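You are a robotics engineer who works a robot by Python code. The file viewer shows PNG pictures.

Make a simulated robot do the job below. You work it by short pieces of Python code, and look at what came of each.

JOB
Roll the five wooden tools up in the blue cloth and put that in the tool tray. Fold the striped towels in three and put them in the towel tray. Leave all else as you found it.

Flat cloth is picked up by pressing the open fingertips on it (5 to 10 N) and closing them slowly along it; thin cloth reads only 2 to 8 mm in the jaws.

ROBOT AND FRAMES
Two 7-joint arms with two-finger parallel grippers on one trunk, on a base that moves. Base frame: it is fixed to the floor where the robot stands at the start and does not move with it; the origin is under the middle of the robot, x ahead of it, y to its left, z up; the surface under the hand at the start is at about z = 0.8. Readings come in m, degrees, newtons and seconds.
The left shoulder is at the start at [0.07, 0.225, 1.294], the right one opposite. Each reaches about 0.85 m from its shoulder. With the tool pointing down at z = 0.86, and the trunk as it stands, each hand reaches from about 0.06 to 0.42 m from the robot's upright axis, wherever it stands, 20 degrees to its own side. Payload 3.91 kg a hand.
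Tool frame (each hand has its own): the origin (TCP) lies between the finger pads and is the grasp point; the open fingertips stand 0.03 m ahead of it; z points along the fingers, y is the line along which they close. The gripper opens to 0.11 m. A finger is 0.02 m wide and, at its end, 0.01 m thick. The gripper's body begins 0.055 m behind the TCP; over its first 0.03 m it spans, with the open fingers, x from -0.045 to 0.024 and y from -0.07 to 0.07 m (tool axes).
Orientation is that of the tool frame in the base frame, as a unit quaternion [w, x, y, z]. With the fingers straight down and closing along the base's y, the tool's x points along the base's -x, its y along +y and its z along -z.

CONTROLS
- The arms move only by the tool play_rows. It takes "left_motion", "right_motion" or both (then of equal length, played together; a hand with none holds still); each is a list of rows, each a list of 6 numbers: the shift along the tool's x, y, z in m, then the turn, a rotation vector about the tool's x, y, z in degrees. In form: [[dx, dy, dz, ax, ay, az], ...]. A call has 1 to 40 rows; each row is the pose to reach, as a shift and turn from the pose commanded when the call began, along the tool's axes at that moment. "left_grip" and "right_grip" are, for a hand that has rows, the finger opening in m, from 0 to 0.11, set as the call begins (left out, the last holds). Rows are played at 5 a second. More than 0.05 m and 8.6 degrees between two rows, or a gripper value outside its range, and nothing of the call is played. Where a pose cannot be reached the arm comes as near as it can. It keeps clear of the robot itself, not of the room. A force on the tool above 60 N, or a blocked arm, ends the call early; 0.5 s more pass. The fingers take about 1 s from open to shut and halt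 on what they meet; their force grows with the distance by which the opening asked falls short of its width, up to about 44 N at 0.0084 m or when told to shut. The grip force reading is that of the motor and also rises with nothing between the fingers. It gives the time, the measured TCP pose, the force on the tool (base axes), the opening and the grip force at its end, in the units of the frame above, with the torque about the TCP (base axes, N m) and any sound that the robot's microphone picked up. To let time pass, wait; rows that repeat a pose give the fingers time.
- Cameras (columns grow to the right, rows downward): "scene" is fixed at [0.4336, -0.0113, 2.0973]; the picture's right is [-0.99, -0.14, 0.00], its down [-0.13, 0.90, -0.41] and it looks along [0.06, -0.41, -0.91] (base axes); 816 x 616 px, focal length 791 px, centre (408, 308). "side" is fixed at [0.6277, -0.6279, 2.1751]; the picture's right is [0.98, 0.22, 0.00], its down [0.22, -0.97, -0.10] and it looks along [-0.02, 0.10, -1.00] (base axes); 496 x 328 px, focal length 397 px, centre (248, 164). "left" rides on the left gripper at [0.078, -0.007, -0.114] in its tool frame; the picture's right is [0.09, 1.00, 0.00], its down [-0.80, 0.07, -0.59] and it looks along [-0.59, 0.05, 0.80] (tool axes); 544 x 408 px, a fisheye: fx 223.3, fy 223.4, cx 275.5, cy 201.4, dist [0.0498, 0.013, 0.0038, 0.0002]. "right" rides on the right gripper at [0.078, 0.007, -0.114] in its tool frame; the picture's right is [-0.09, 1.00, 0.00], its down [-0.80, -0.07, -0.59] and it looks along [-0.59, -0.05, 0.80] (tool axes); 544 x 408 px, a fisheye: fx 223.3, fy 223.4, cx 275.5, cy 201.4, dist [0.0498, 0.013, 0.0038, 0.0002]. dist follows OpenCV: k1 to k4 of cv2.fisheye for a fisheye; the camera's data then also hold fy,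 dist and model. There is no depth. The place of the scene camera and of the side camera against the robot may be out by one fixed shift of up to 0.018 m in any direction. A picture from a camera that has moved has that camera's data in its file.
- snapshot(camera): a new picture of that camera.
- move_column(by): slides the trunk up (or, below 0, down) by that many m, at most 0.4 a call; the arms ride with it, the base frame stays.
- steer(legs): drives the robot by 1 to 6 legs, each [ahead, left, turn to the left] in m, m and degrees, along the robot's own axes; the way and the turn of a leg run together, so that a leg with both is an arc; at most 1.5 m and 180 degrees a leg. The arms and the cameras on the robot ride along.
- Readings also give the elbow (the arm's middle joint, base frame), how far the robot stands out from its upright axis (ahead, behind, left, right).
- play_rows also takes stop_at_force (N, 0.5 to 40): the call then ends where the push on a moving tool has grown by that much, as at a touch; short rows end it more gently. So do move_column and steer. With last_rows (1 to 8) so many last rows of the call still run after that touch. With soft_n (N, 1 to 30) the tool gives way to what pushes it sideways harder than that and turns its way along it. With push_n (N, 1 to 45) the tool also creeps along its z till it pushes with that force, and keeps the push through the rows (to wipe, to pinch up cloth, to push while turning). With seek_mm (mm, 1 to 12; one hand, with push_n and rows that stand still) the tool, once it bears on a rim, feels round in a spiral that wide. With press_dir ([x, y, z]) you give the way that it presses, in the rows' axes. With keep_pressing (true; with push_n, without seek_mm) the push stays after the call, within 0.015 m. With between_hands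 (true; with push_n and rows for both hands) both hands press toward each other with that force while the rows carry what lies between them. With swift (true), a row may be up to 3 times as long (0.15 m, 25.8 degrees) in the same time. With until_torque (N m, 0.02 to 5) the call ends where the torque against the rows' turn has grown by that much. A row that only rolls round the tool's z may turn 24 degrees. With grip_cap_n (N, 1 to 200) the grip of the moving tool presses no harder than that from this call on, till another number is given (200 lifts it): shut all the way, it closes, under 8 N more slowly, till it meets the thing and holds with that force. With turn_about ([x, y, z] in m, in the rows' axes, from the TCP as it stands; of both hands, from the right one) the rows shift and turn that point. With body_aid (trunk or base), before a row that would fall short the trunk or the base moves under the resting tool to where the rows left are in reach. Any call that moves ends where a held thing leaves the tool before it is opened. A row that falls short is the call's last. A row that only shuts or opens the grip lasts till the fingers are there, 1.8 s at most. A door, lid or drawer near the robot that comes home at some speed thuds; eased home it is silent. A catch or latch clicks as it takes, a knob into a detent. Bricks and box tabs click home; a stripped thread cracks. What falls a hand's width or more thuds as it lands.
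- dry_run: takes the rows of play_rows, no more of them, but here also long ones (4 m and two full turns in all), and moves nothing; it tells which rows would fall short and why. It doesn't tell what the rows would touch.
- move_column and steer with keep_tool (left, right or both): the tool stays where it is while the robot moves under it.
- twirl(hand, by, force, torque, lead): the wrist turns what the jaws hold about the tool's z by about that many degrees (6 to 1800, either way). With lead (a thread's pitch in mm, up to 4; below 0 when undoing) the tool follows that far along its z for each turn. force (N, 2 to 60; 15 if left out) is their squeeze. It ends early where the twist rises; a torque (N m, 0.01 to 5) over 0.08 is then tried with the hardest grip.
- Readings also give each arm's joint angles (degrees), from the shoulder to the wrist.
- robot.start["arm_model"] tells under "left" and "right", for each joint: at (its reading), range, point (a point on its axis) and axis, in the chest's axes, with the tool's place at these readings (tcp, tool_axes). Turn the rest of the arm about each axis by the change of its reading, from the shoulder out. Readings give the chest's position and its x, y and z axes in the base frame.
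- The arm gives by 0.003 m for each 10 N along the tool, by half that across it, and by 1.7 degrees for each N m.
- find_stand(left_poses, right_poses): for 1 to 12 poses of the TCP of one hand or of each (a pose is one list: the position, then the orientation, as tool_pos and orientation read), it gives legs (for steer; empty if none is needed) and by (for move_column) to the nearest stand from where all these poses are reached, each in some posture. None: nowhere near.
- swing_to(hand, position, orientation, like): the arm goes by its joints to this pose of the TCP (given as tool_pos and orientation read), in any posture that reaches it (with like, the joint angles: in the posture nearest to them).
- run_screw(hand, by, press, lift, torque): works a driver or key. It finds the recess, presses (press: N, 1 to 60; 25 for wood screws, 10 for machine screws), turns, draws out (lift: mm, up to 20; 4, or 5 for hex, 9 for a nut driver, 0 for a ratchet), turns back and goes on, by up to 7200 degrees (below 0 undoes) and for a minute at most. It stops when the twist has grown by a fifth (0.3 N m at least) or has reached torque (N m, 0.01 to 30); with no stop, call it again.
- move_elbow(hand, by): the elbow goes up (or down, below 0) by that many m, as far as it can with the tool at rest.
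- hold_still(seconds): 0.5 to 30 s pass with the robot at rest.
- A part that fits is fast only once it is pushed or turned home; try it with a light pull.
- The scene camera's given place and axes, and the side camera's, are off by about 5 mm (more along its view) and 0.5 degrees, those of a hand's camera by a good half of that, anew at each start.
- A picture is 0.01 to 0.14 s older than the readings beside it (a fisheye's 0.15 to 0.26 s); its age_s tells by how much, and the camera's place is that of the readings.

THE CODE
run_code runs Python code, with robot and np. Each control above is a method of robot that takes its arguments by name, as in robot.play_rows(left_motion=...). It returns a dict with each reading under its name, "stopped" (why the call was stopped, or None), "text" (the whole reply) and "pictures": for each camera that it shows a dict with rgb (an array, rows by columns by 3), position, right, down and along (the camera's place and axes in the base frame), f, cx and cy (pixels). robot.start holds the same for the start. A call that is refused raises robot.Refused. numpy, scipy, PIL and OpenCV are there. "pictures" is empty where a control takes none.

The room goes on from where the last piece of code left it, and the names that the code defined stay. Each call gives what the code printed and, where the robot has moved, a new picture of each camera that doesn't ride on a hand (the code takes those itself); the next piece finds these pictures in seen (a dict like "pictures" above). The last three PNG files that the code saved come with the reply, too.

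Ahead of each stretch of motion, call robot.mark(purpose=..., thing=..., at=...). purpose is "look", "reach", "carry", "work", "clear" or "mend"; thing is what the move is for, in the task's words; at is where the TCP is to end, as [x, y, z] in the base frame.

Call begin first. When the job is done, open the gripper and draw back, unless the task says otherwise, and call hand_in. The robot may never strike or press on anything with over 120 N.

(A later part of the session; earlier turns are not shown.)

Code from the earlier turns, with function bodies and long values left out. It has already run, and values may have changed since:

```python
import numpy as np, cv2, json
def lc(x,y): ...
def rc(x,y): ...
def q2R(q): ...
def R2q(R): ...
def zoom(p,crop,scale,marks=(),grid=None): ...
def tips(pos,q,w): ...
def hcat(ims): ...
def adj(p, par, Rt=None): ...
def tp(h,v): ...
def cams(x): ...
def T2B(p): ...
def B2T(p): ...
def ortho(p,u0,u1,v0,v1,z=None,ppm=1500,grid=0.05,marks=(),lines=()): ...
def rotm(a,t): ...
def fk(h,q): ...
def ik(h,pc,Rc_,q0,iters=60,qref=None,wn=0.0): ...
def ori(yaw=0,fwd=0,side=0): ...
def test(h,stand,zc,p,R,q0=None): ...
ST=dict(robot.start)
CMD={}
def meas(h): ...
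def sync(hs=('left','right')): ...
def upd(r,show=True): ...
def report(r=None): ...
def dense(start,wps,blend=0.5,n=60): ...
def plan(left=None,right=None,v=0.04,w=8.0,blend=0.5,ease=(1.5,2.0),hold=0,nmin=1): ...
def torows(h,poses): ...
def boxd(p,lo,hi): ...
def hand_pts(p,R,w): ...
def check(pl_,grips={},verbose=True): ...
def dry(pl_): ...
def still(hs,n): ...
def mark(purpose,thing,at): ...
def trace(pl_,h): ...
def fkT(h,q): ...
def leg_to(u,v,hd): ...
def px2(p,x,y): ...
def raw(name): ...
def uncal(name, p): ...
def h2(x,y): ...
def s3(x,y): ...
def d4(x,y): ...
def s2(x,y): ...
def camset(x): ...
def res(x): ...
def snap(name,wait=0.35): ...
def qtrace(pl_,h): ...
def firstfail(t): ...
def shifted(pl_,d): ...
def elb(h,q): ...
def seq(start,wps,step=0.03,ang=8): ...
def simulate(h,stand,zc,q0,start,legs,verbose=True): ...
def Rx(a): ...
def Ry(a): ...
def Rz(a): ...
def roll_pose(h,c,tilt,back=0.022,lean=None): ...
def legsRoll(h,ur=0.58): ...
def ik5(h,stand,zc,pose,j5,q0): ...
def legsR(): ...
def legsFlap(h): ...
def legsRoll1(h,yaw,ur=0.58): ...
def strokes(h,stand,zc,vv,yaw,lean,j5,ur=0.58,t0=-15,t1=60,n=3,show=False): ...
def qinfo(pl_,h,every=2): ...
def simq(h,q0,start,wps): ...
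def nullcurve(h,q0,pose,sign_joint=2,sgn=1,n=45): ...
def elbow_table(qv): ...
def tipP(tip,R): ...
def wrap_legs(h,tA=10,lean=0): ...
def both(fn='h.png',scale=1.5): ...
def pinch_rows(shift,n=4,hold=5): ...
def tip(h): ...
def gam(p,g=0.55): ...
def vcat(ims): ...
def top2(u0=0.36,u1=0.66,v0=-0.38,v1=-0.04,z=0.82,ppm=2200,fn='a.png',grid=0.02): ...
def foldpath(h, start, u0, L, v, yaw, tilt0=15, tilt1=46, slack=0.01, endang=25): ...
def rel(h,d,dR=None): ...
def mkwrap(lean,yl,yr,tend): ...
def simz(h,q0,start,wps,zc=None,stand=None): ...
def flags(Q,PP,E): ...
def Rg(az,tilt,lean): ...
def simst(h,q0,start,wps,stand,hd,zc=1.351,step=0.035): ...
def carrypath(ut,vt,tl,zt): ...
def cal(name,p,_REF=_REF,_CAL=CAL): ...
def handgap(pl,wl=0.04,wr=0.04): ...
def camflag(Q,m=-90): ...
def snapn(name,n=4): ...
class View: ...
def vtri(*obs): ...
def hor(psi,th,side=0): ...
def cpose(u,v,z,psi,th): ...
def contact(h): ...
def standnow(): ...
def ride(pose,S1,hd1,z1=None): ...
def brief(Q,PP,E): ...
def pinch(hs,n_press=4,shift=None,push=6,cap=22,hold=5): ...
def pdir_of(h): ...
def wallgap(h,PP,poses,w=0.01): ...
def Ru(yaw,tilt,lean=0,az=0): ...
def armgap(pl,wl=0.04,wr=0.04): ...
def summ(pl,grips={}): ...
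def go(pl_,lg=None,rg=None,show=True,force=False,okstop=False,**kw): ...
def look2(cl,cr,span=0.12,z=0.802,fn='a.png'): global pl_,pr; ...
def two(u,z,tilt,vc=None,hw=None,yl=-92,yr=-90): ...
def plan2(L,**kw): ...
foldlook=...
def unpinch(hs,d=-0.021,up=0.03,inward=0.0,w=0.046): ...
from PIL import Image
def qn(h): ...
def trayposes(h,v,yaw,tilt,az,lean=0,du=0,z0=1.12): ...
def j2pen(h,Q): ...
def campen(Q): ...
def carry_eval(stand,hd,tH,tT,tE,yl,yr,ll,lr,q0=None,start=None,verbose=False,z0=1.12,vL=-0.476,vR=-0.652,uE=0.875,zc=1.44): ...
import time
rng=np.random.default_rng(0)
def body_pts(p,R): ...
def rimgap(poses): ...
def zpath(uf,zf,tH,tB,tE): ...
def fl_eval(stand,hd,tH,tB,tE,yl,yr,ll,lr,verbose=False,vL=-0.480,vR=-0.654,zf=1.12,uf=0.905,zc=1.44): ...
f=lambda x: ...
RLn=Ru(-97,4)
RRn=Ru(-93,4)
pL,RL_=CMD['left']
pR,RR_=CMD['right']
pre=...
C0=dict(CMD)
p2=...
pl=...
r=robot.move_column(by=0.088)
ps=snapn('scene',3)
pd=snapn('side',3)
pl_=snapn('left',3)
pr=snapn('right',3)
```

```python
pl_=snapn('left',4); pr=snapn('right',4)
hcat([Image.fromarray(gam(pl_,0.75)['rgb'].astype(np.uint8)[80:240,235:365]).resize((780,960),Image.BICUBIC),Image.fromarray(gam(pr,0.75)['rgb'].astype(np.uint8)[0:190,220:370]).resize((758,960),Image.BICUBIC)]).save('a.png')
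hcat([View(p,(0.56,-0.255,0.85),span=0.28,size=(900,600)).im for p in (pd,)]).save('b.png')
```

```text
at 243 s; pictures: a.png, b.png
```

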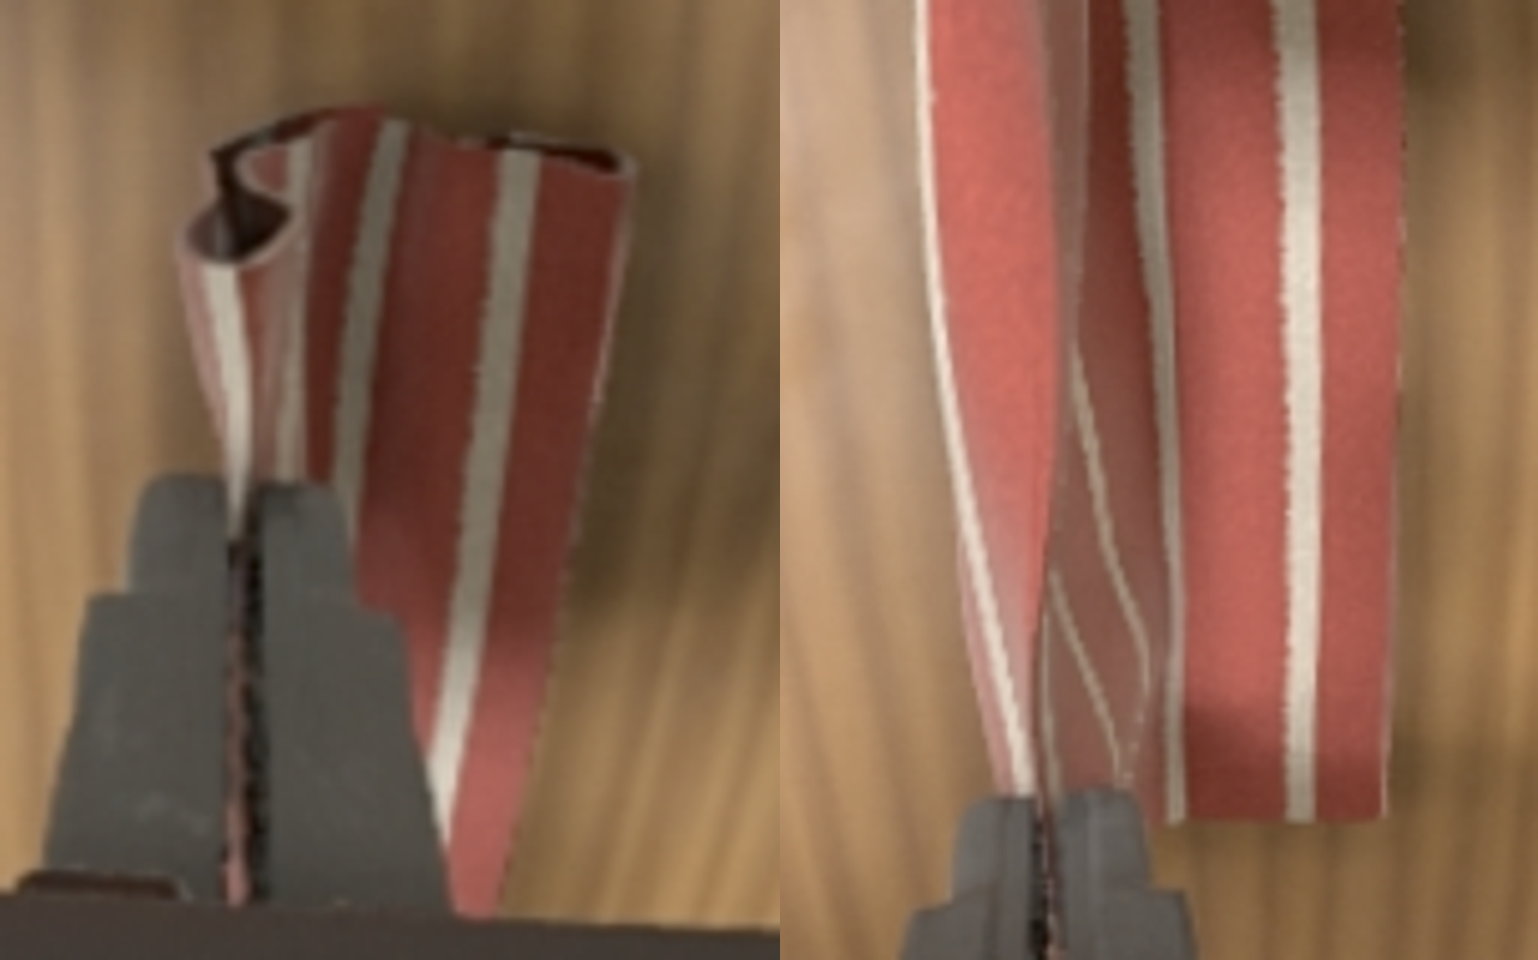

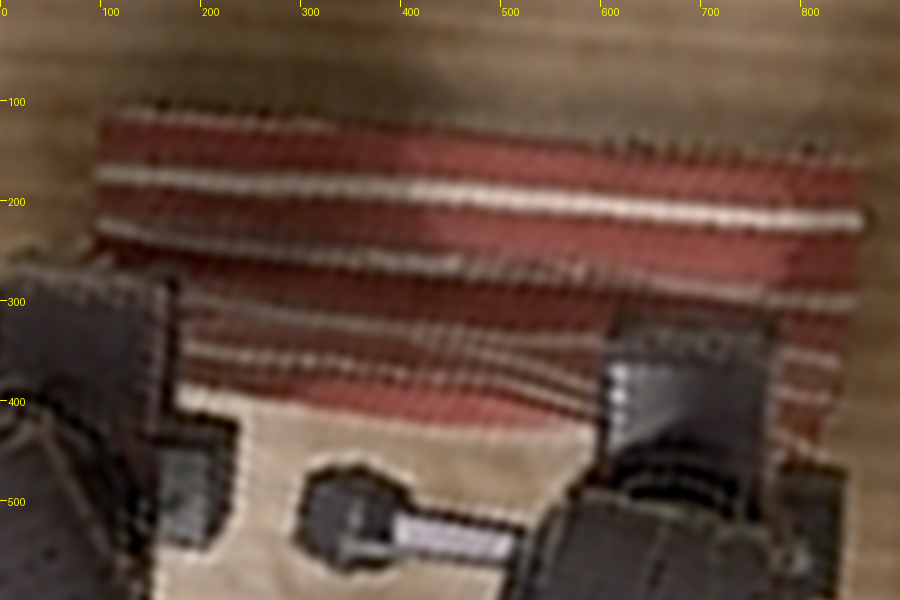

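```python
def fl_eval(stand,hd,tH,tB,tE,yl,yr,ll,lr,dv=0.06,uh=0.74,verbose=False,vL=-0.480,vR=-0.653,zf=1.12,uf=0.905,zc=1.438,zt=1.395):
    s0,h0,zc0=standnow(); pen=0; res={}
    for h,vt,yaw,ln in (('left',vL,yl,ll),('right',vR,yr,lr)):
        q=qn(h); t0=tip(h); v0=t0[1]
        Rh=Rz(h0-hd); hov=tipP((uh,vt+dv,zt),Ru(yaw,tH+2,ln))
        top=(np.array([s0[0],s0[1],zc0-zc])+Rh@(hov[0]-np.array([stand[0],stand[1],0])),Rh@hov[1])
        tp=top[0]+top[1][:,2]*0.03
        lift=[tipP((0.585,v0*0.9+tp[1]*0.1,1.02),Ru(yaw*0.5-47,tH*0.27,ln*0.3)),tipP((min(0.65,tp[0]),v0*0.5+tp[1]*0.5,1.19),Ru(yaw,tH*0.6,ln*0.7,(h0-hd)*0.6)),top]
        Q0,PP0,E0=simst(h,q,CMD[h],lift,s0,h0,zc0)
        W=[tipP((u,vt,z),Ru(yaw,t,ln)) for u,z,t in zpath(uf,zf,tH,tB,tE)]
        Q,PP,E=simst(h,Q0[-1],hov,W,stand,hd,zc)
        QQ=np.vstack([Q0,Q]); wg=wallgap(h,PP,W+[hov]); eg=PP[:,3,1].min()-0.06+0.735; rg=rimgap(W[2:])
        pen+=300*max(E,E0)+max(0,-110-QQ[:,5].min())*0.5+j2pen(h,QQ)+campen(QQ)+300*max(0,0.06-eg)+300*max(0,0.03-wg)+300*max(0,tp[0]-0.68)+0.03*np.abs(np.diff(QQ,axis=0)).sum()/7+500*max(0,0.012-rg)+0.3*max(0,Q[:,5].max()+25)+0.2*max(0,45-QQ[:,3].min())+0.3*max(0,QQ[:,3].max()-134)
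        res[h]=(lift,hov,W)
        if verbose: print(h,'top',tp.round(3),'lift',brief(Q0,PP0,E0),'\n    tray',brief(Q,PP,E),'J6<%.0f'%Q[:,5].max(),'wall %.3f rim %.3f'%(wg,rg))
    return pen,res
x=np.array([0.181,-0.345,0,72,48,40,-95,-90,-10,-5.,0.06,0.75]); sg=np.array([0.012,0.012,3,3,3,3,4,4,3,3,0.02,0.015])
lo=np.array([0.15,-0.39,0,50,42,36,-108,-100,-14,-14,0,0.72]); hi=np.array([0.24,-0.30,0,85,65,50,-85,-80,14,14,0.14,0.80])
f=lambda x:fl_eval((x[0],x[1]),*x[2:])[0]+0.05*(abs(x[6]+90)+abs(x[7]+90)+abs(x[8])+abs(x[9]))+0.03*abs(x[8]-x[9])+0.02*(x[3]+x[4]+x[5]-150)
t0=time.time(); best=f(x); n=0
while time.time()-t0<80:
    y=np.clip(x+sg*rng.normal(size=12)*(rng.random(12)<0.3),lo,hi); c=f(y); n+=1
    if c<best: best,x=c,y
print(n,best,x.round(3)); _,RES=fl_eval((x[0],x[1]),*x[2:],verbose=True); XF=x.copy()
print([ (j['range']) for j in robot.start['arm_model']['right']['joints']] if 'joints' in robot.start['arm_model']['right'] else robot.start['arm_model']['right'].keys())
```

```text
810 7.136065772080887 [  0.179  -0.351   0.     82.138  43.297  36.    -90.06  -90.126 -12.849  -6.827   0.033   0.75 ]
left top [ 0.679 -0.31   1.395] lift [ 84.  20. -86. 114. -10. -81.   7.] J2>4 J6>-86 |J5|<37 J4>90 ev 0.03 sh 0.148 
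    tray [ 65.  -6. -49.  56. -42. -58.  -2.] J2>-8 J6>-77 |J5|<52 J4>51 ev -0.18 sh 0.079 J6<-56 wall 0.230 rim 0.014
right top [ 0.679 -0.483  1.395] lift [  5.   2.   1. 137.  11. -59.  83.] J2>2 J6>-87 |J5|<41 J4>98 ev -0.55 sh 0.155 
    tray [ 33.   6.   3.  89.   1. -79.  88.] J2>-0 J6>-86 |J5|<5 J4>86 ev -0.61 sh 0.081 J6<-49 wall 0.047 rim 0.028
dict_keys(['at', 'range', 'point', 'axis', 'slides', 'tcp', 'tool_axes'])
at 243 s; pictures: none, as the robot has not moved
```

```python
print(robot.start['arm_model']['right']['range'])
LL,LR=-12,-6
def fp(u,z,t,vl,vr,k=1.0,dzr=0,dur=0): return tipP((u,vl,z),Ru(-90,t,LL*k)),tipP((u+dur,vr,z+dzr),Ru(-90,t,LR*k))
def planp(W,**kw): return plan(left=[w[0] for w in W],right=[w[1] for w in W],**kw)
W=[(tipP((0.585,-0.182,1.02),Ru(-94,21,-4)),tipP((0.578,-0.354,1.018),Ru(-91,21,-2))),fp(0.645,1.19,48,-0.24,-0.412,0.7,-0.004),fp(0.672,1.395,81,-0.31,-0.482,1,-0.005)]
pl=planp(W,v=0.04,w=7,ease=(2,3))
summ(pl,{'left':0.003,'right':0.003})
mark('carry','red striped towel',(0.64,-0.396,1.40))
r=go(pl)
ps=snapn('scene',3); pd=snapn('side',3); pl_=snapn('left',3); pr=snapn('right',3)
Image.fromarray(np.hstack([pl_['rgb'],pr['rgb']])).resize((1632,612),Image.LANCZOS).save('c.png')
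hcat([View(p,(0.68,-0.396,1.28),span=0.45,size=(800,700)).im for p in (ps,pd)]).save('a.png')
```

```text
[[-66.0, 170.0], [-23.0, 147.0], [-147.0, 147.0], [2.0, 144.0], [-84.0, 84.0], [-115.0, 115.0], [-172.0, 172.0]]
 check left 16 rows {'shelf': 0.081, 'wall': 0.394, 'back': 0.284, 'body_z': 0.178, 'tip_z': 0.1, 'err': 0.0} q_end [ 77.  18. -77. 114. -17. -83.   5.]
 check right 16 rows {'shelf': 0.081, 'wall': 0.128, 'back': 0.285, 'body_z': 0.178, 'tip_z': 0.1, 'err': 0.0} q_end [  7.  -7.   4. 138.  10. -63.  74.]
     left minJ2 3 (J1 7) minJ6 -86 |J5| 38 |J3| 77 J4 85-116 J7 -33..5 elbv 0.022 
     right minJ2 -7 (J1 7) minJ6 -87 |J5| 40 |J3| 31 J4 94-138 J7 73..86 elbv -0.542 
     gap (np.float64(0.027), 0)
l p [ 0.6419 -0.3042  1.3999] z [ 0.96 -0.21 -0.16] y [0.16 0.   0.99] F [-0.1  1.5 -1.9] w 0.0022 gf 22.1 q [ 76  19 -77 115 -18 -84   5] elb [0.46 0.09 1.37]
r p [ 0.6435 -0.4813  1.3945] z [ 0.98 -0.1  -0.16] y [ 0.16 -0.    0.99] F [ 2.5  6.7 -0.1] w 0.0022 gf 21.8 q [  7  -6   3 139  10 -64  75] elb [ 0.23 -0.41  1.14]
t 247.7 chest [ 0.114 -0.213  1.439]
   left joints allow a turn about the tool's z of : [290.0, -290.0]
   right joints allow a turn about the tool's z of : [0.0, -360.0]
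   stops so far : 1
at 248 s; pictures: scene, side, c.png, a.png
```

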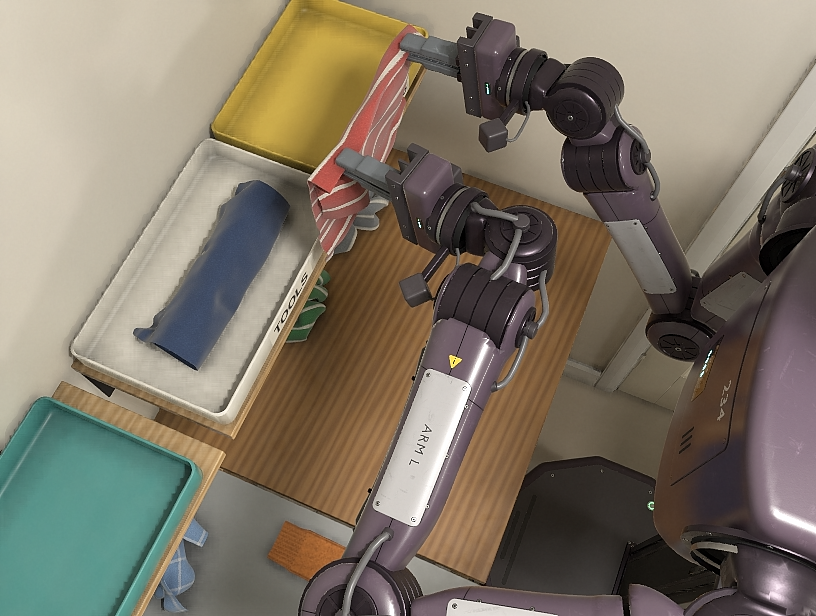

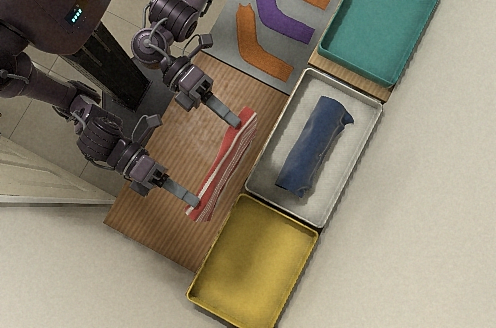

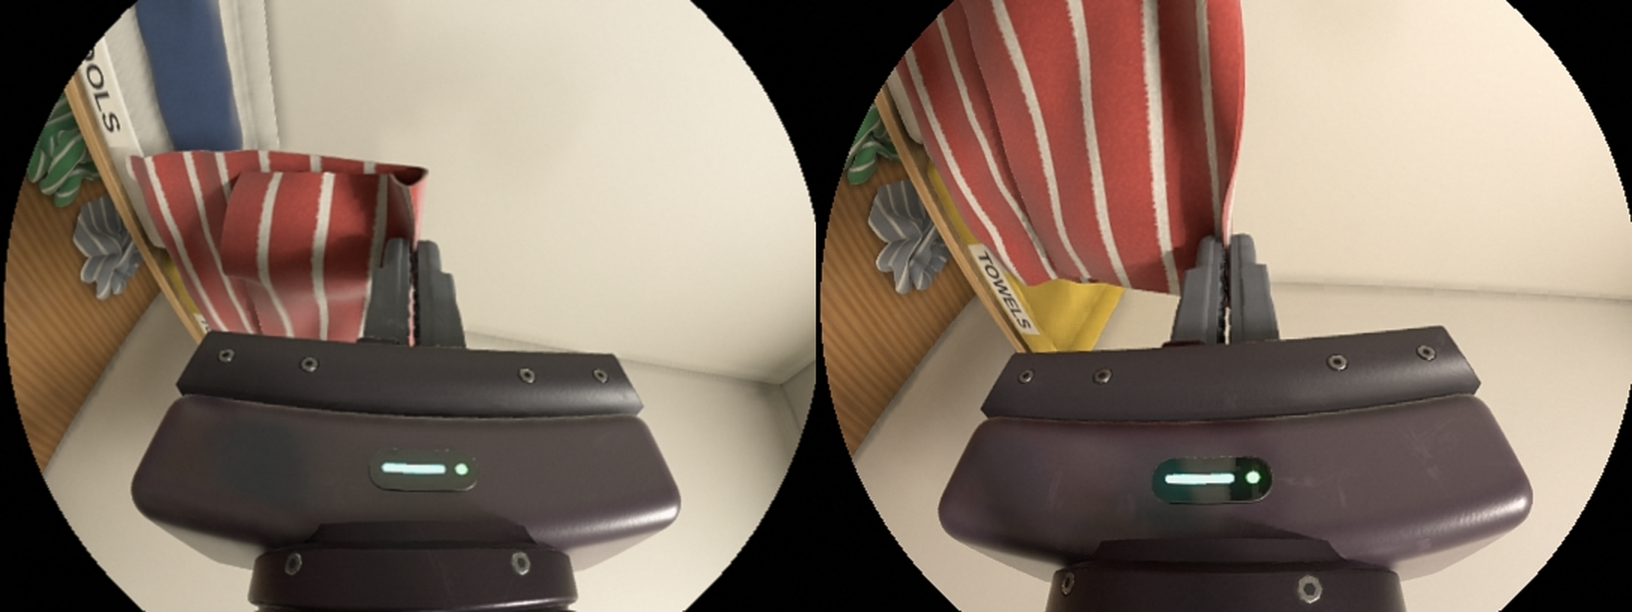

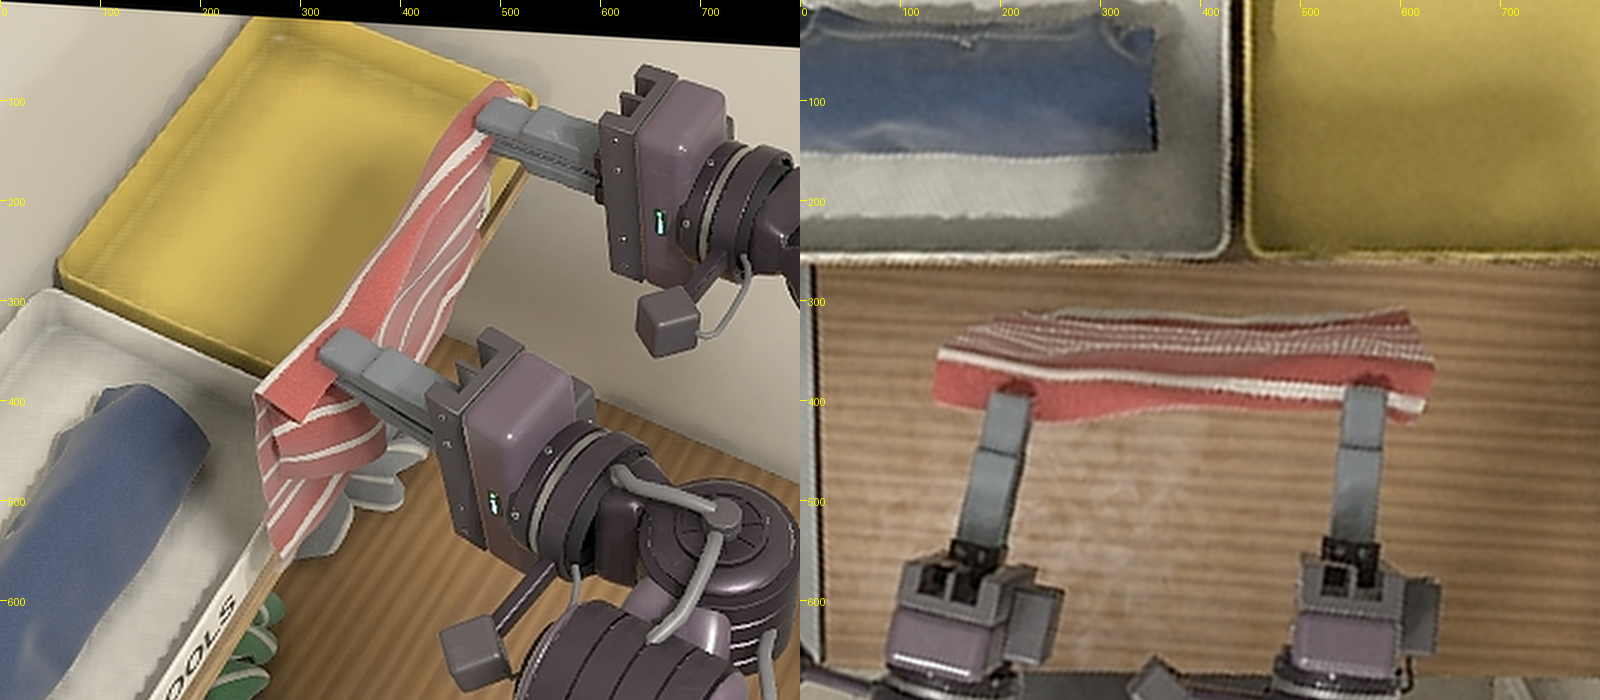

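```python
Vs=View(ps,(0.69,-0.30,1.20),span=0.2,size=(700,700)); Vl=View(pl_,(0.69,-0.30,1.20),span=0.25,size=(700,700)); Vd=View(pd,(0.69,-0.396,1.22),span=0.3,size=(1400,500))
hcat([Vs.im,Vl.im]).save('a.png'); Vd.im.save('b.png')
Vr=View(pr,(0.69,-0.48,1.22),span=0.3,size=(800,800)); Vr.im.save('c.png')
```

```text
at 248 s; pictures: a.png, b.png, c.png
```

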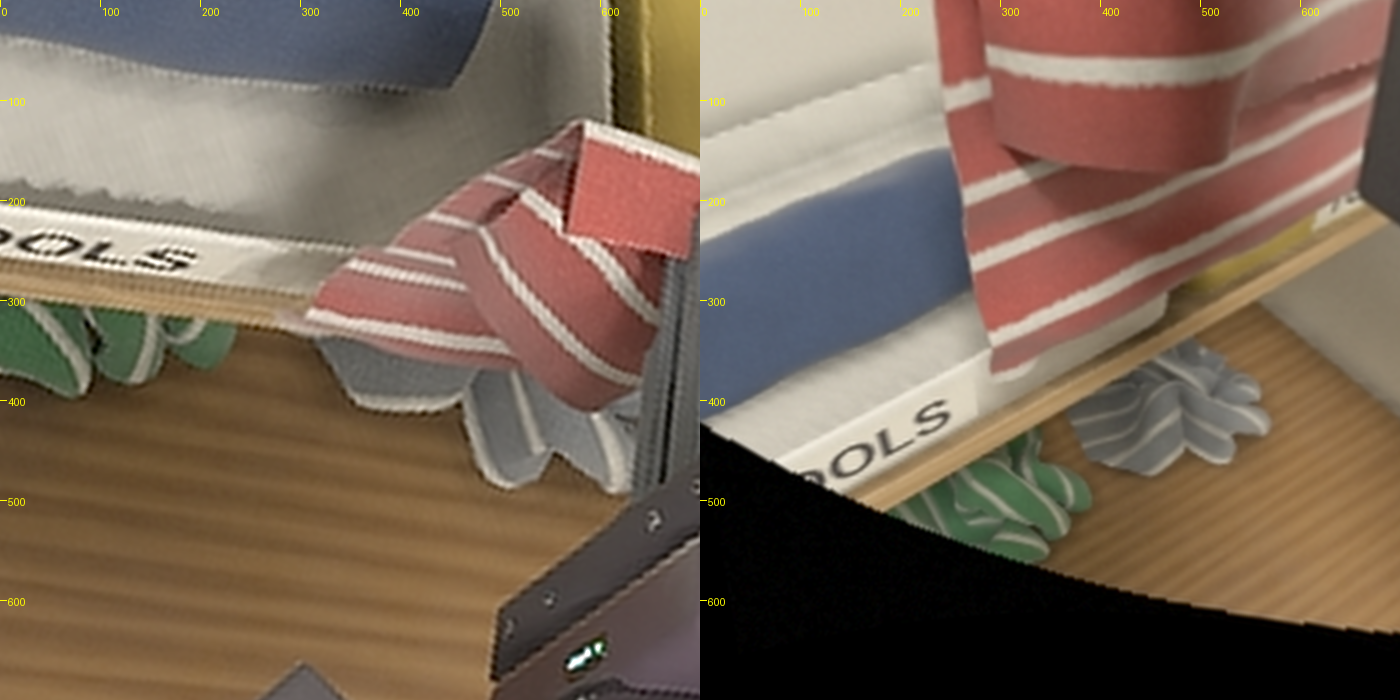

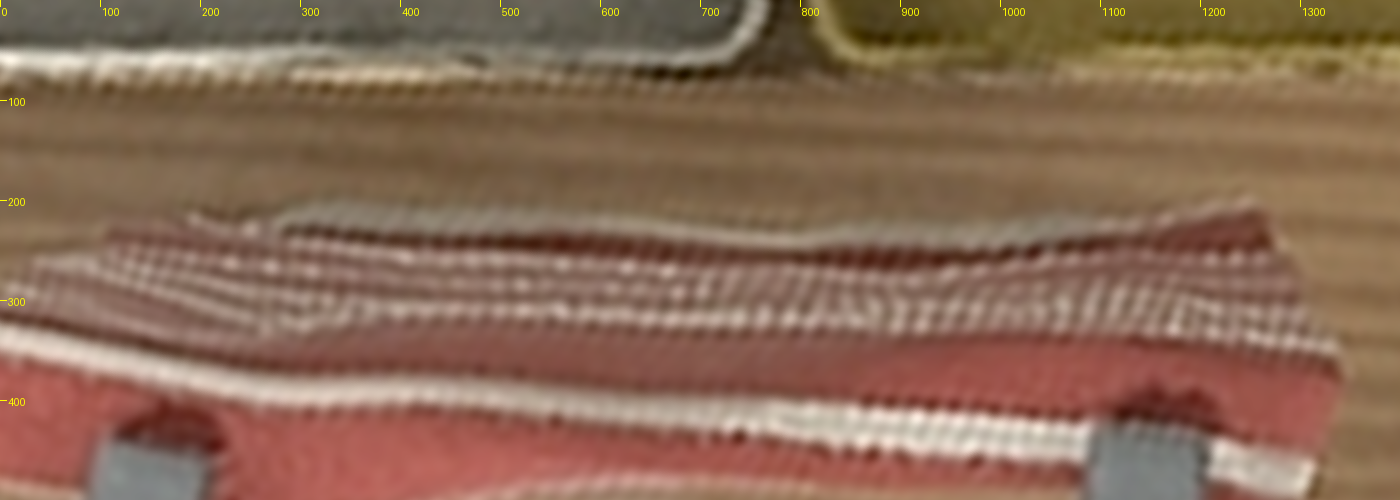

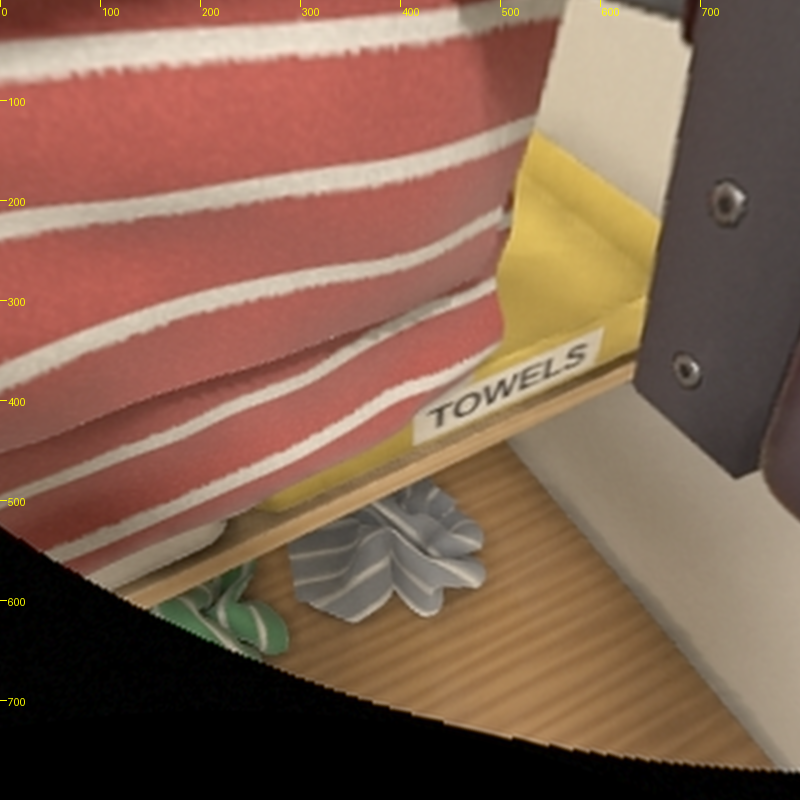

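```python
print(vtri((Vs,275,315),(Vl,292,378),(Vd,190,215)))
print(vtri((Vs,275,315),(Vl,292,378)))
print('stripe1 L',vtri((Vs,307,315),(Vl,290,340)))
print('flap corner L',vtri((Vs,456,268),(Vl,298,143)))
print('stripe1 R',vtri((Vr,497,347),(Vd,1275,255)))
print(tip('left'),tip('right'))
pd=snapn('side',8); Vd=View(pd,(0.69,-0.396,1.20),span=0.3,size=(1500,420),g=0.7); Vd.im.save('b.png')
ps=snapn('scene',6); Vs2=View(ps,(0.69,-0.42,1.26),span=0.34,size=(1400,600),g=0.8); Vs2.im.save('a.png')
```

```text
(array([ 0.6973, -0.2802,  1.192 ]), np.float64(0.0027))
(array([ 0.7025, -0.2828,  1.1837]), np.float64(0.0007))
stripe1 L (array([ 0.6933, -0.2785,  1.2173]), np.float64(0.0005))
flap corner L (array([ 0.6863, -0.2841,  1.2973]), np.float64(0.0022))
stripe1 R (array([ 0.6889, -0.5196,  1.2293]), np.float64(0.0021))
[ 0.672 -0.31   1.395] [ 0.672 -0.482  1.39 ]
at 248 s; pictures: b.png, a.png
```

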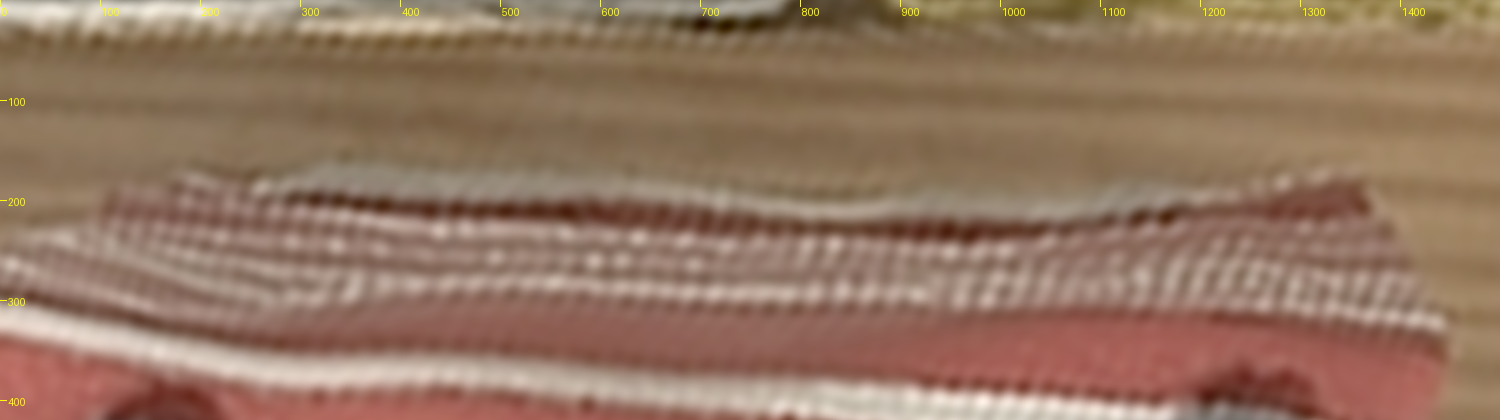

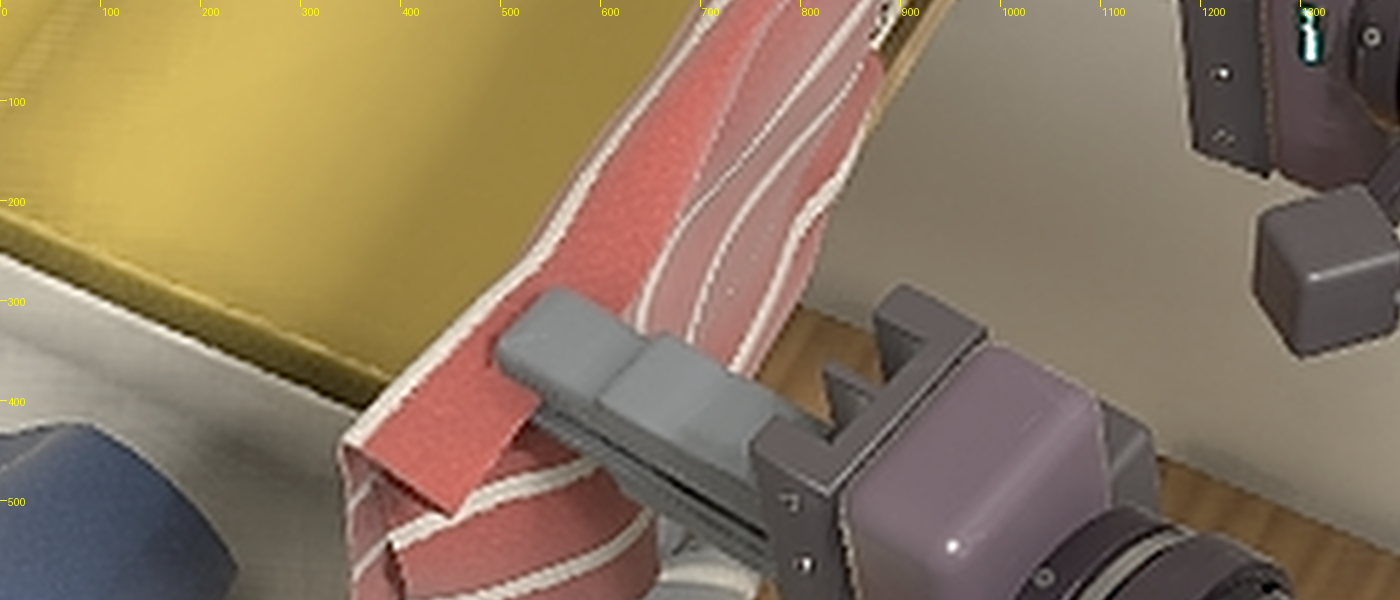

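```python
mark('carry','red striped towel',(0.71,-0.53,1.40))
lg=leg_to(0.18,-0.35,0); print(lg)
r=robot.steer(legs=[lg]); upd(r); sync(); print(standnow(),tip('left'),tip('right'),ST['stands out'])
```

```text
[0.07112968339262853, -0.13636934288165972, 0.09999999999999964]
l p [ 0.7153 -0.4401  1.399 ] z [ 0.97 -0.21 -0.16] y [ 0.16 -0.    0.99] F [ 0.   2.2 -3.2] w 0.0022 gf 22.7 q [ 76  19 -77 115 -18 -84   5] elb [ 0.53 -0.04  1.37]
r p [ 0.7166 -0.617   1.3943] z [ 0.98 -0.1  -0.16] y [ 0.16 -0.    0.99] F [ 2.8  3.8 -2.2] w 0.0022 gf 22.2 q [  7  -6   3 139  10 -64  75] elb [ 0.31 -0.54  1.14]
t 250.1 chest [ 0.187 -0.35   1.439]
   stops so far : 1
(array([ 0.1793, -0.345 ]), 0.09999999999999964, 1.4389) [ 0.7442 -0.4464  1.3943] [ 0.746  -0.6199  1.3894] [0.57, 0.26, 0.36, 0.31]
at 250 s; pictures: scene, side
```

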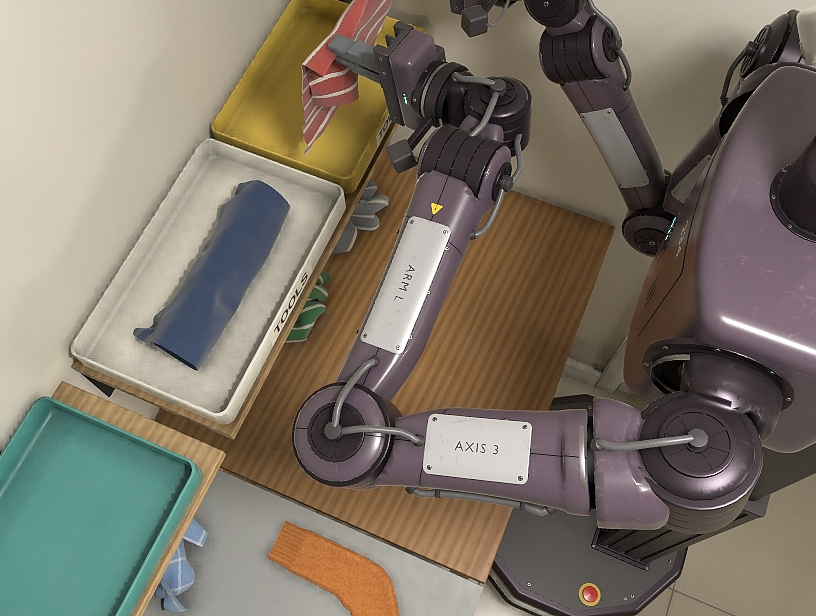

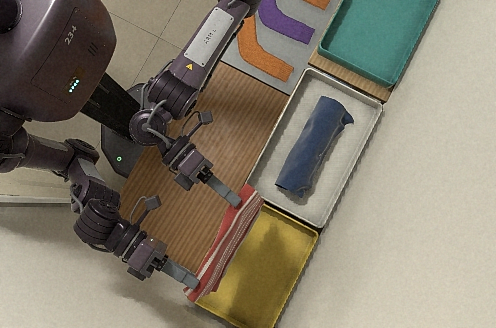

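```python
VL,VR=-0.478,-0.650
W=[fp(0.84,1.385,77,VL+0.005,VR+0.005,1,-0.005),fp(0.872,1.345,73,VL,VR,1,-0.005)]
pl=planp(W,v=0.03,w=6,ease=(2,3))
summ(pl,{'left':0.003,'right':0.003})
mark('carry','red striped towel',(0.845,-0.564,1.35))
r=go(pl)
def traylook(z=1.123,fn='a.png',hands=True):
    global ps,pd,pl_,pr
    ps=snapn('scene',3); pd=snapn('side',4)
    tl=[tip(h) for h in('left','right')]
    hcat([ortho(gam(p,0.9),0.71,0.97,-0.74,-0.40,z=z,ppm=2300,grid=0.02) for p in(ps,pd)]).save(fn)
    if hands:
        pl_=snapn('left',3); pr=snapn('right',3)
        hcat([View(p,(0.83,v,z+0.03),span=0.32,size=(800,700),up=(0,0,1)).im for p,v in((pl_,-0.50),(pr,-0.60))]).save('b.png')
traylook()
V=View(pd,(0.87,-0.56,1.34),span=0.4,size=(800,600),marks=[tip('left'),tip('right')]); V.im.save('c.png')
```

```text
check left 8 rows {'shelf': 0.141, 'wall': 0.226, 'back': 0.083, 'body_z': 0.499, 'tip_z': 0.533, 'err': 0.0} q_end [ 76.   8. -76.  84. -17. -64.   3.]
 check right 8 rows {'shelf': 0.137, 'wall': 0.044, 'back': 0.084, 'body_z': 0.288, 'tip_z': 0.529, 'err': 0.0} q_end [ 25.  -6.  12. 110.   3. -60.  75.]
     left minJ2 8 (J1 76) minJ6 -82 |J5| 18 |J3| 77 J4 84-112 J7 3..5 elbv -0.098 
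     right minJ2 -8 (J1 13) minJ6 -64 |J5| 6 |J3| 12 J4 110-136 J7 75..75 elbv -0.543 
     gap (np.float64(0.036), 5)
l p [ 0.8432 -0.4706  1.3539] z [ 0.94 -0.21 -0.28] y [0.29 0.   0.96] F [-1.7  4.5 -0.3] w 0.0022 gf 23.0 q [ 76   9 -75  85 -17 -64   2] elb [ 0.54 -0.09  1.37]
r p [ 0.8421 -0.6451  1.3497] z [ 0.95 -0.1  -0.29] y [ 0.29 -0.    0.96] F [ 0.4  3.5 -0.3] w 0.0022 gf 22.6 q [ 24  -6  11 111   3 -61  75] elb [ 0.39 -0.54  1.18]
t 252.9 chest [ 0.188 -0.348  1.439]
   left joints allow a turn about the tool's z of : [200.0, -150.0]
   right joints allow a turn about the tool's z of : [10.0, -360.0]
   stops so far : 1
at 253 s; pictures: scene, side, a.png, b.png, c.png
```

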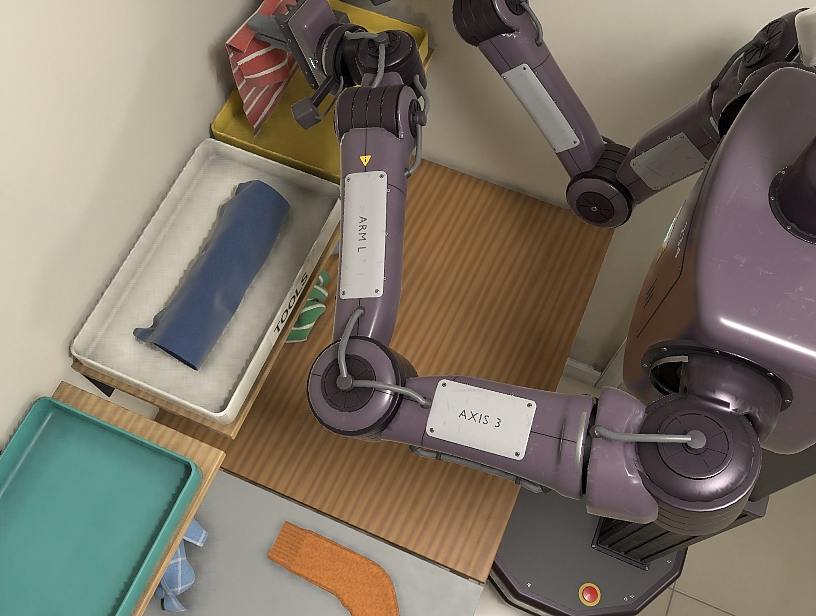

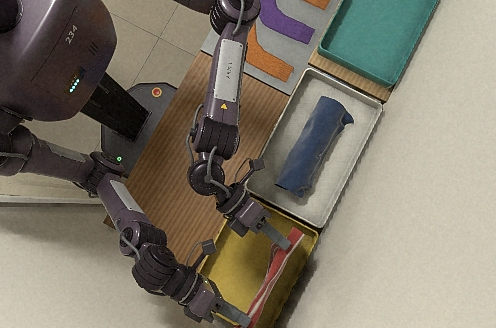

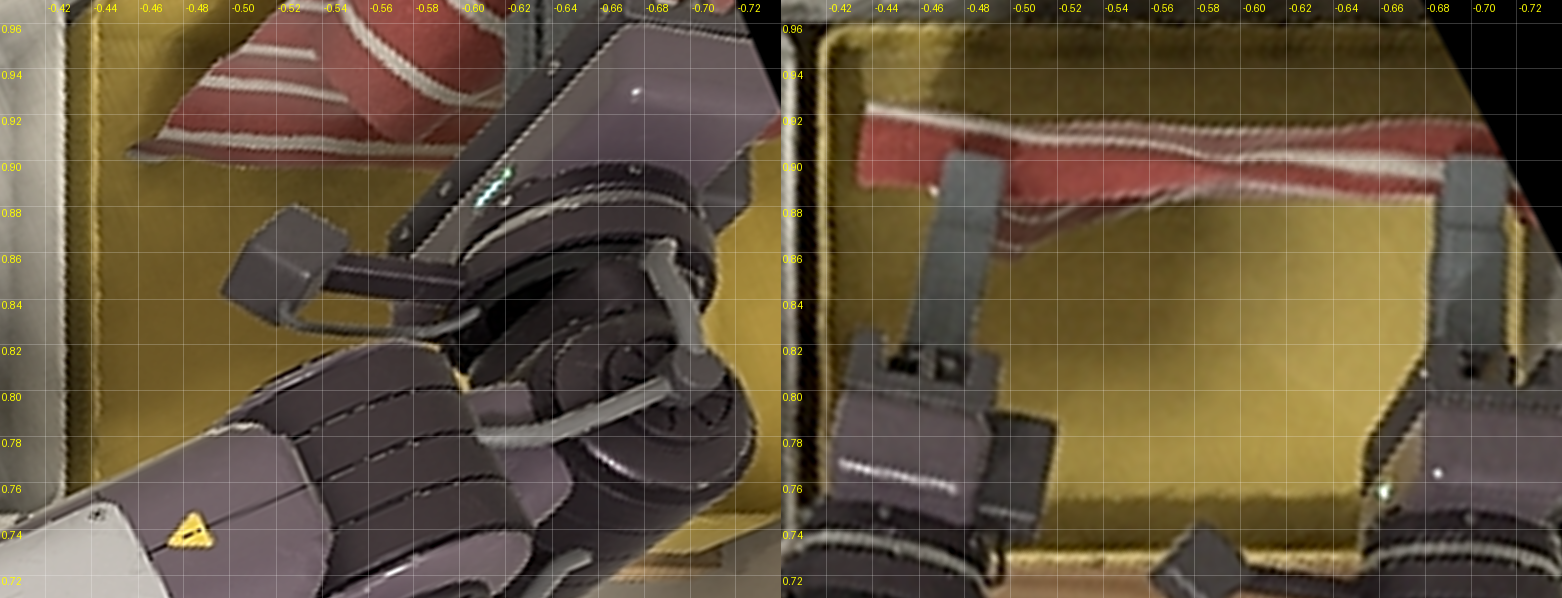

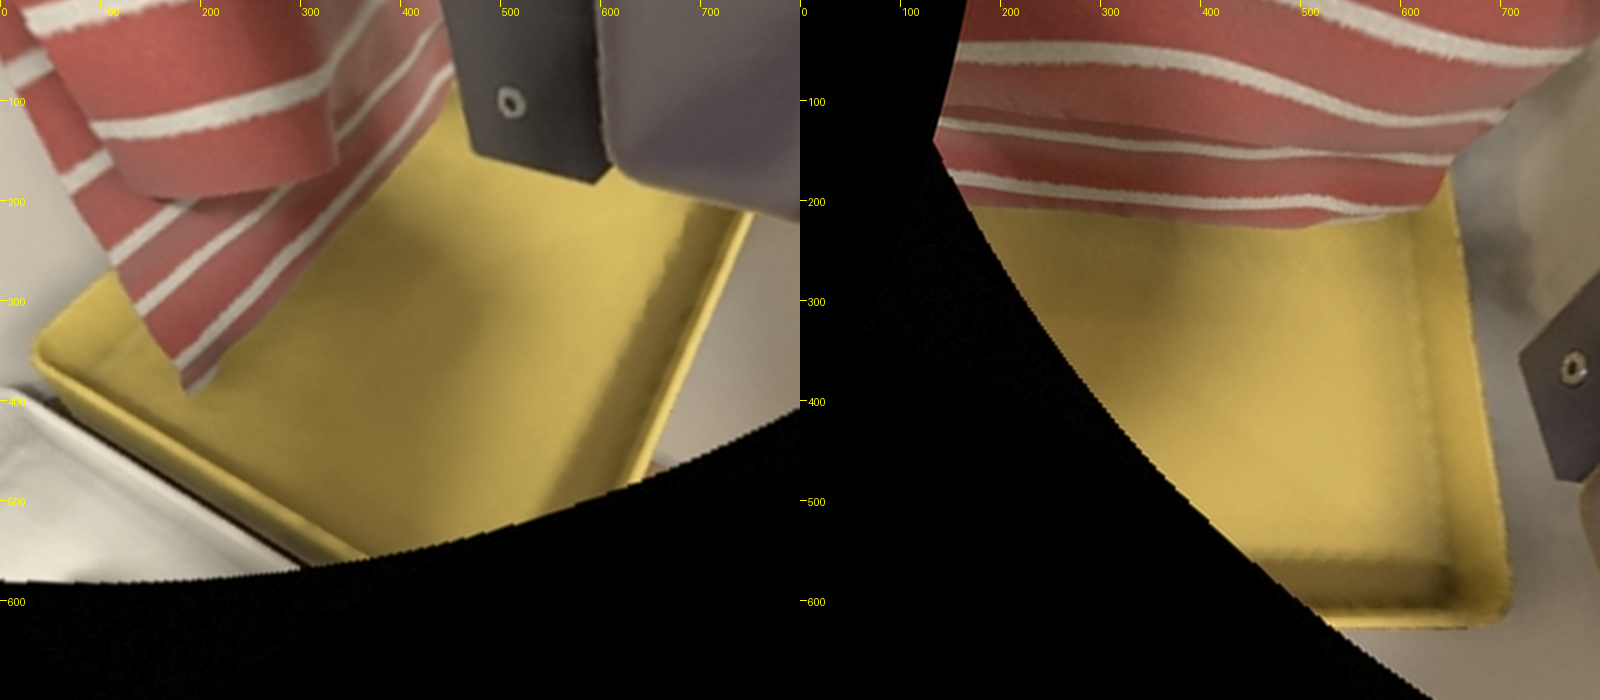

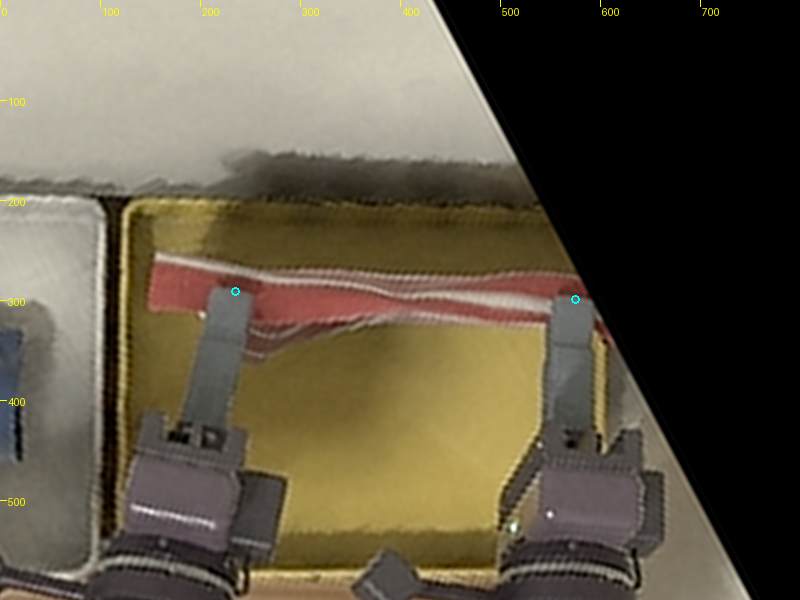

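```python
W=[fp(0.870,1.322,70,VL,VR,1,-0.006),fp(0.812,1.268,58,VL,VR,0.9,-0.006),fp(0.752,1.213,46,VL,VR,0.8,-0.006),fp(0.80,1.212,44,VL,VR,0.7,-0.005),fp(0.836,1.190,41,VL,VR,0.6,-0.003),fp(0.858,1.163,38,VL,VR,0.6,-0.002)]
pl=planp(W,v=0.018,w=5,ease=(1.5,2),blend=0.35)
summ(pl,{'left':0.003,'right':0.003}); print(rimgap(pl['left']),rimgap(pl['right']))
for h in pl: qinfo(pl,h,3)
print(dry(pl)[:300])
```

```text
check left 17 rows {'shelf': 0.0, 'wall': 0.218, 'back': 0.083, 'body_z': 0.381, 'tip_z': 0.355, 'err': 0.0} q_end [ 57.  -9. -48.  59. -37. -68.  -6.]
 check right 17 rows {'shelf': 0.0, 'wall': 0.04, 'back': 0.084, 'body_z': 0.287, 'tip_z': 0.353, 'err': 0.0} q_end [ 26.   1.   8.  93.   6. -81.  76.]
     left minJ2 -9 (J1 57) minJ6 -83 |J5| 42 |J3| 75 J4 59-92 J7 -6..4 elbv -0.181 
     right minJ2 -6 (J1 24) minJ6 -84 |J5| 6 |J3| 12 J4 93-121 J7 74..76 elbv -0.578 
     gap (np.float64(0.031), 13)
0.02670292063001322 0.025780721506538807
     0 [ 75.   8. -75.  83. -18. -64.   2.] elb [ 0.544 -0.098  1.364]  
     3 [ 66.   6. -67.  87. -27. -69.   3.] elb [ 0.531 -0.106  1.323]  
     6 [ 55.   3. -58.  90. -36. -77.   4.] elb [ 0.507 -0.123  1.276]  
     9 [ 46.  -3. -50.  89. -42. -83.   1.] elb [ 0.478 -0.15   1.241]  
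     12 [ 52.  -6. -48.  75. -40. -77.  -2.] elb [ 0.496 -0.165  1.266]  
     15 [ 56.  -9. -48.  60. -38. -69.  -5.] elb [ 0.506 -0.18   1.287]  J2
     16 [ 57.  -9. -48.  59. -37. -68.  -6.] elb [ 0.507 -0.181  1.289]  J2
     0 [ 24.  -6.  12. 110.   2. -61.  75.] elb [ 0.394 -0.542  1.175]  
     3 [ 19.  -5.  11. 114.   4. -68.  75.] elb [ 0.37  -0.547  1.163]  
     6 [ 14.  -4.  11. 119.   5. -77.  74.] elb [ 0.342 -0.553  1.152]  
     9 [ 11.  -2.  10. 119.   6. -84.  75.] elb [ 0.33  -0.563  1.148]  
     12 [ 20.  -0.   9. 107.   6. -84.  76.] elb [ 0.374 -0.572  1.164]  
     15 [ 26.   1.   8.  94.   6. -81.  76.] elb [ 0.401 -0.578  1.177]  
     16 [ 26.   1.   8.  93.   6. -81.  76.] elb [ 0.403 -0.578  1.178]  
every row is in reach
at 253 s; pictures: scene, side
```

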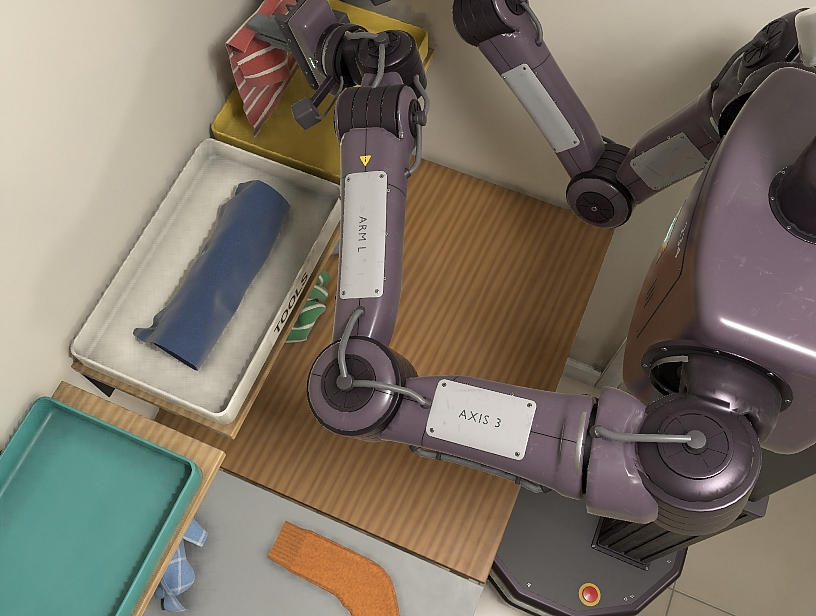

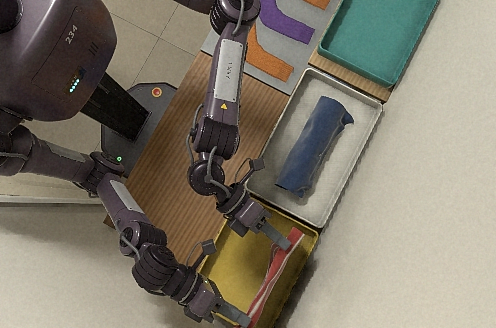

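```python
mark('work','red striped towel',(0.73,-0.564,1.235))
pl=planp(W[:3],v=0.02,w=5,ease=(1.5,1.8),blend=0.35)
r=go(pl); traylook()
```

```text
l p [ 0.731  -0.4719  1.2337] z [ 0.71 -0.16 -0.69] y [ 0.7  -0.    0.72] F [ 1.7  2.7 -1.3] w 0.0022 gf 22.6 q [ 44  -2 -50  94 -41 -85   1] elb [ 0.47 -0.15  1.23]
r p [ 0.7294 -0.6456  1.2286] z [ 0.72 -0.08 -0.69] y [ 0.7  -0.    0.72] F [2.4 0.6 0.2] w 0.0022 gf 21.6 q [  7  -2   9 124   9 -84  73] elb [ 0.31 -0.56  1.14]
t 255.8 chest [ 0.187 -0.349  1.439]
   left joints allow a turn about the tool's z of : [270.0, -220.0]
   right joints allow a turn about the tool's z of : [160.0, -320.0]
   stops so far : 1
at 256 s; pictures: scene, side, a.png, b.png
```

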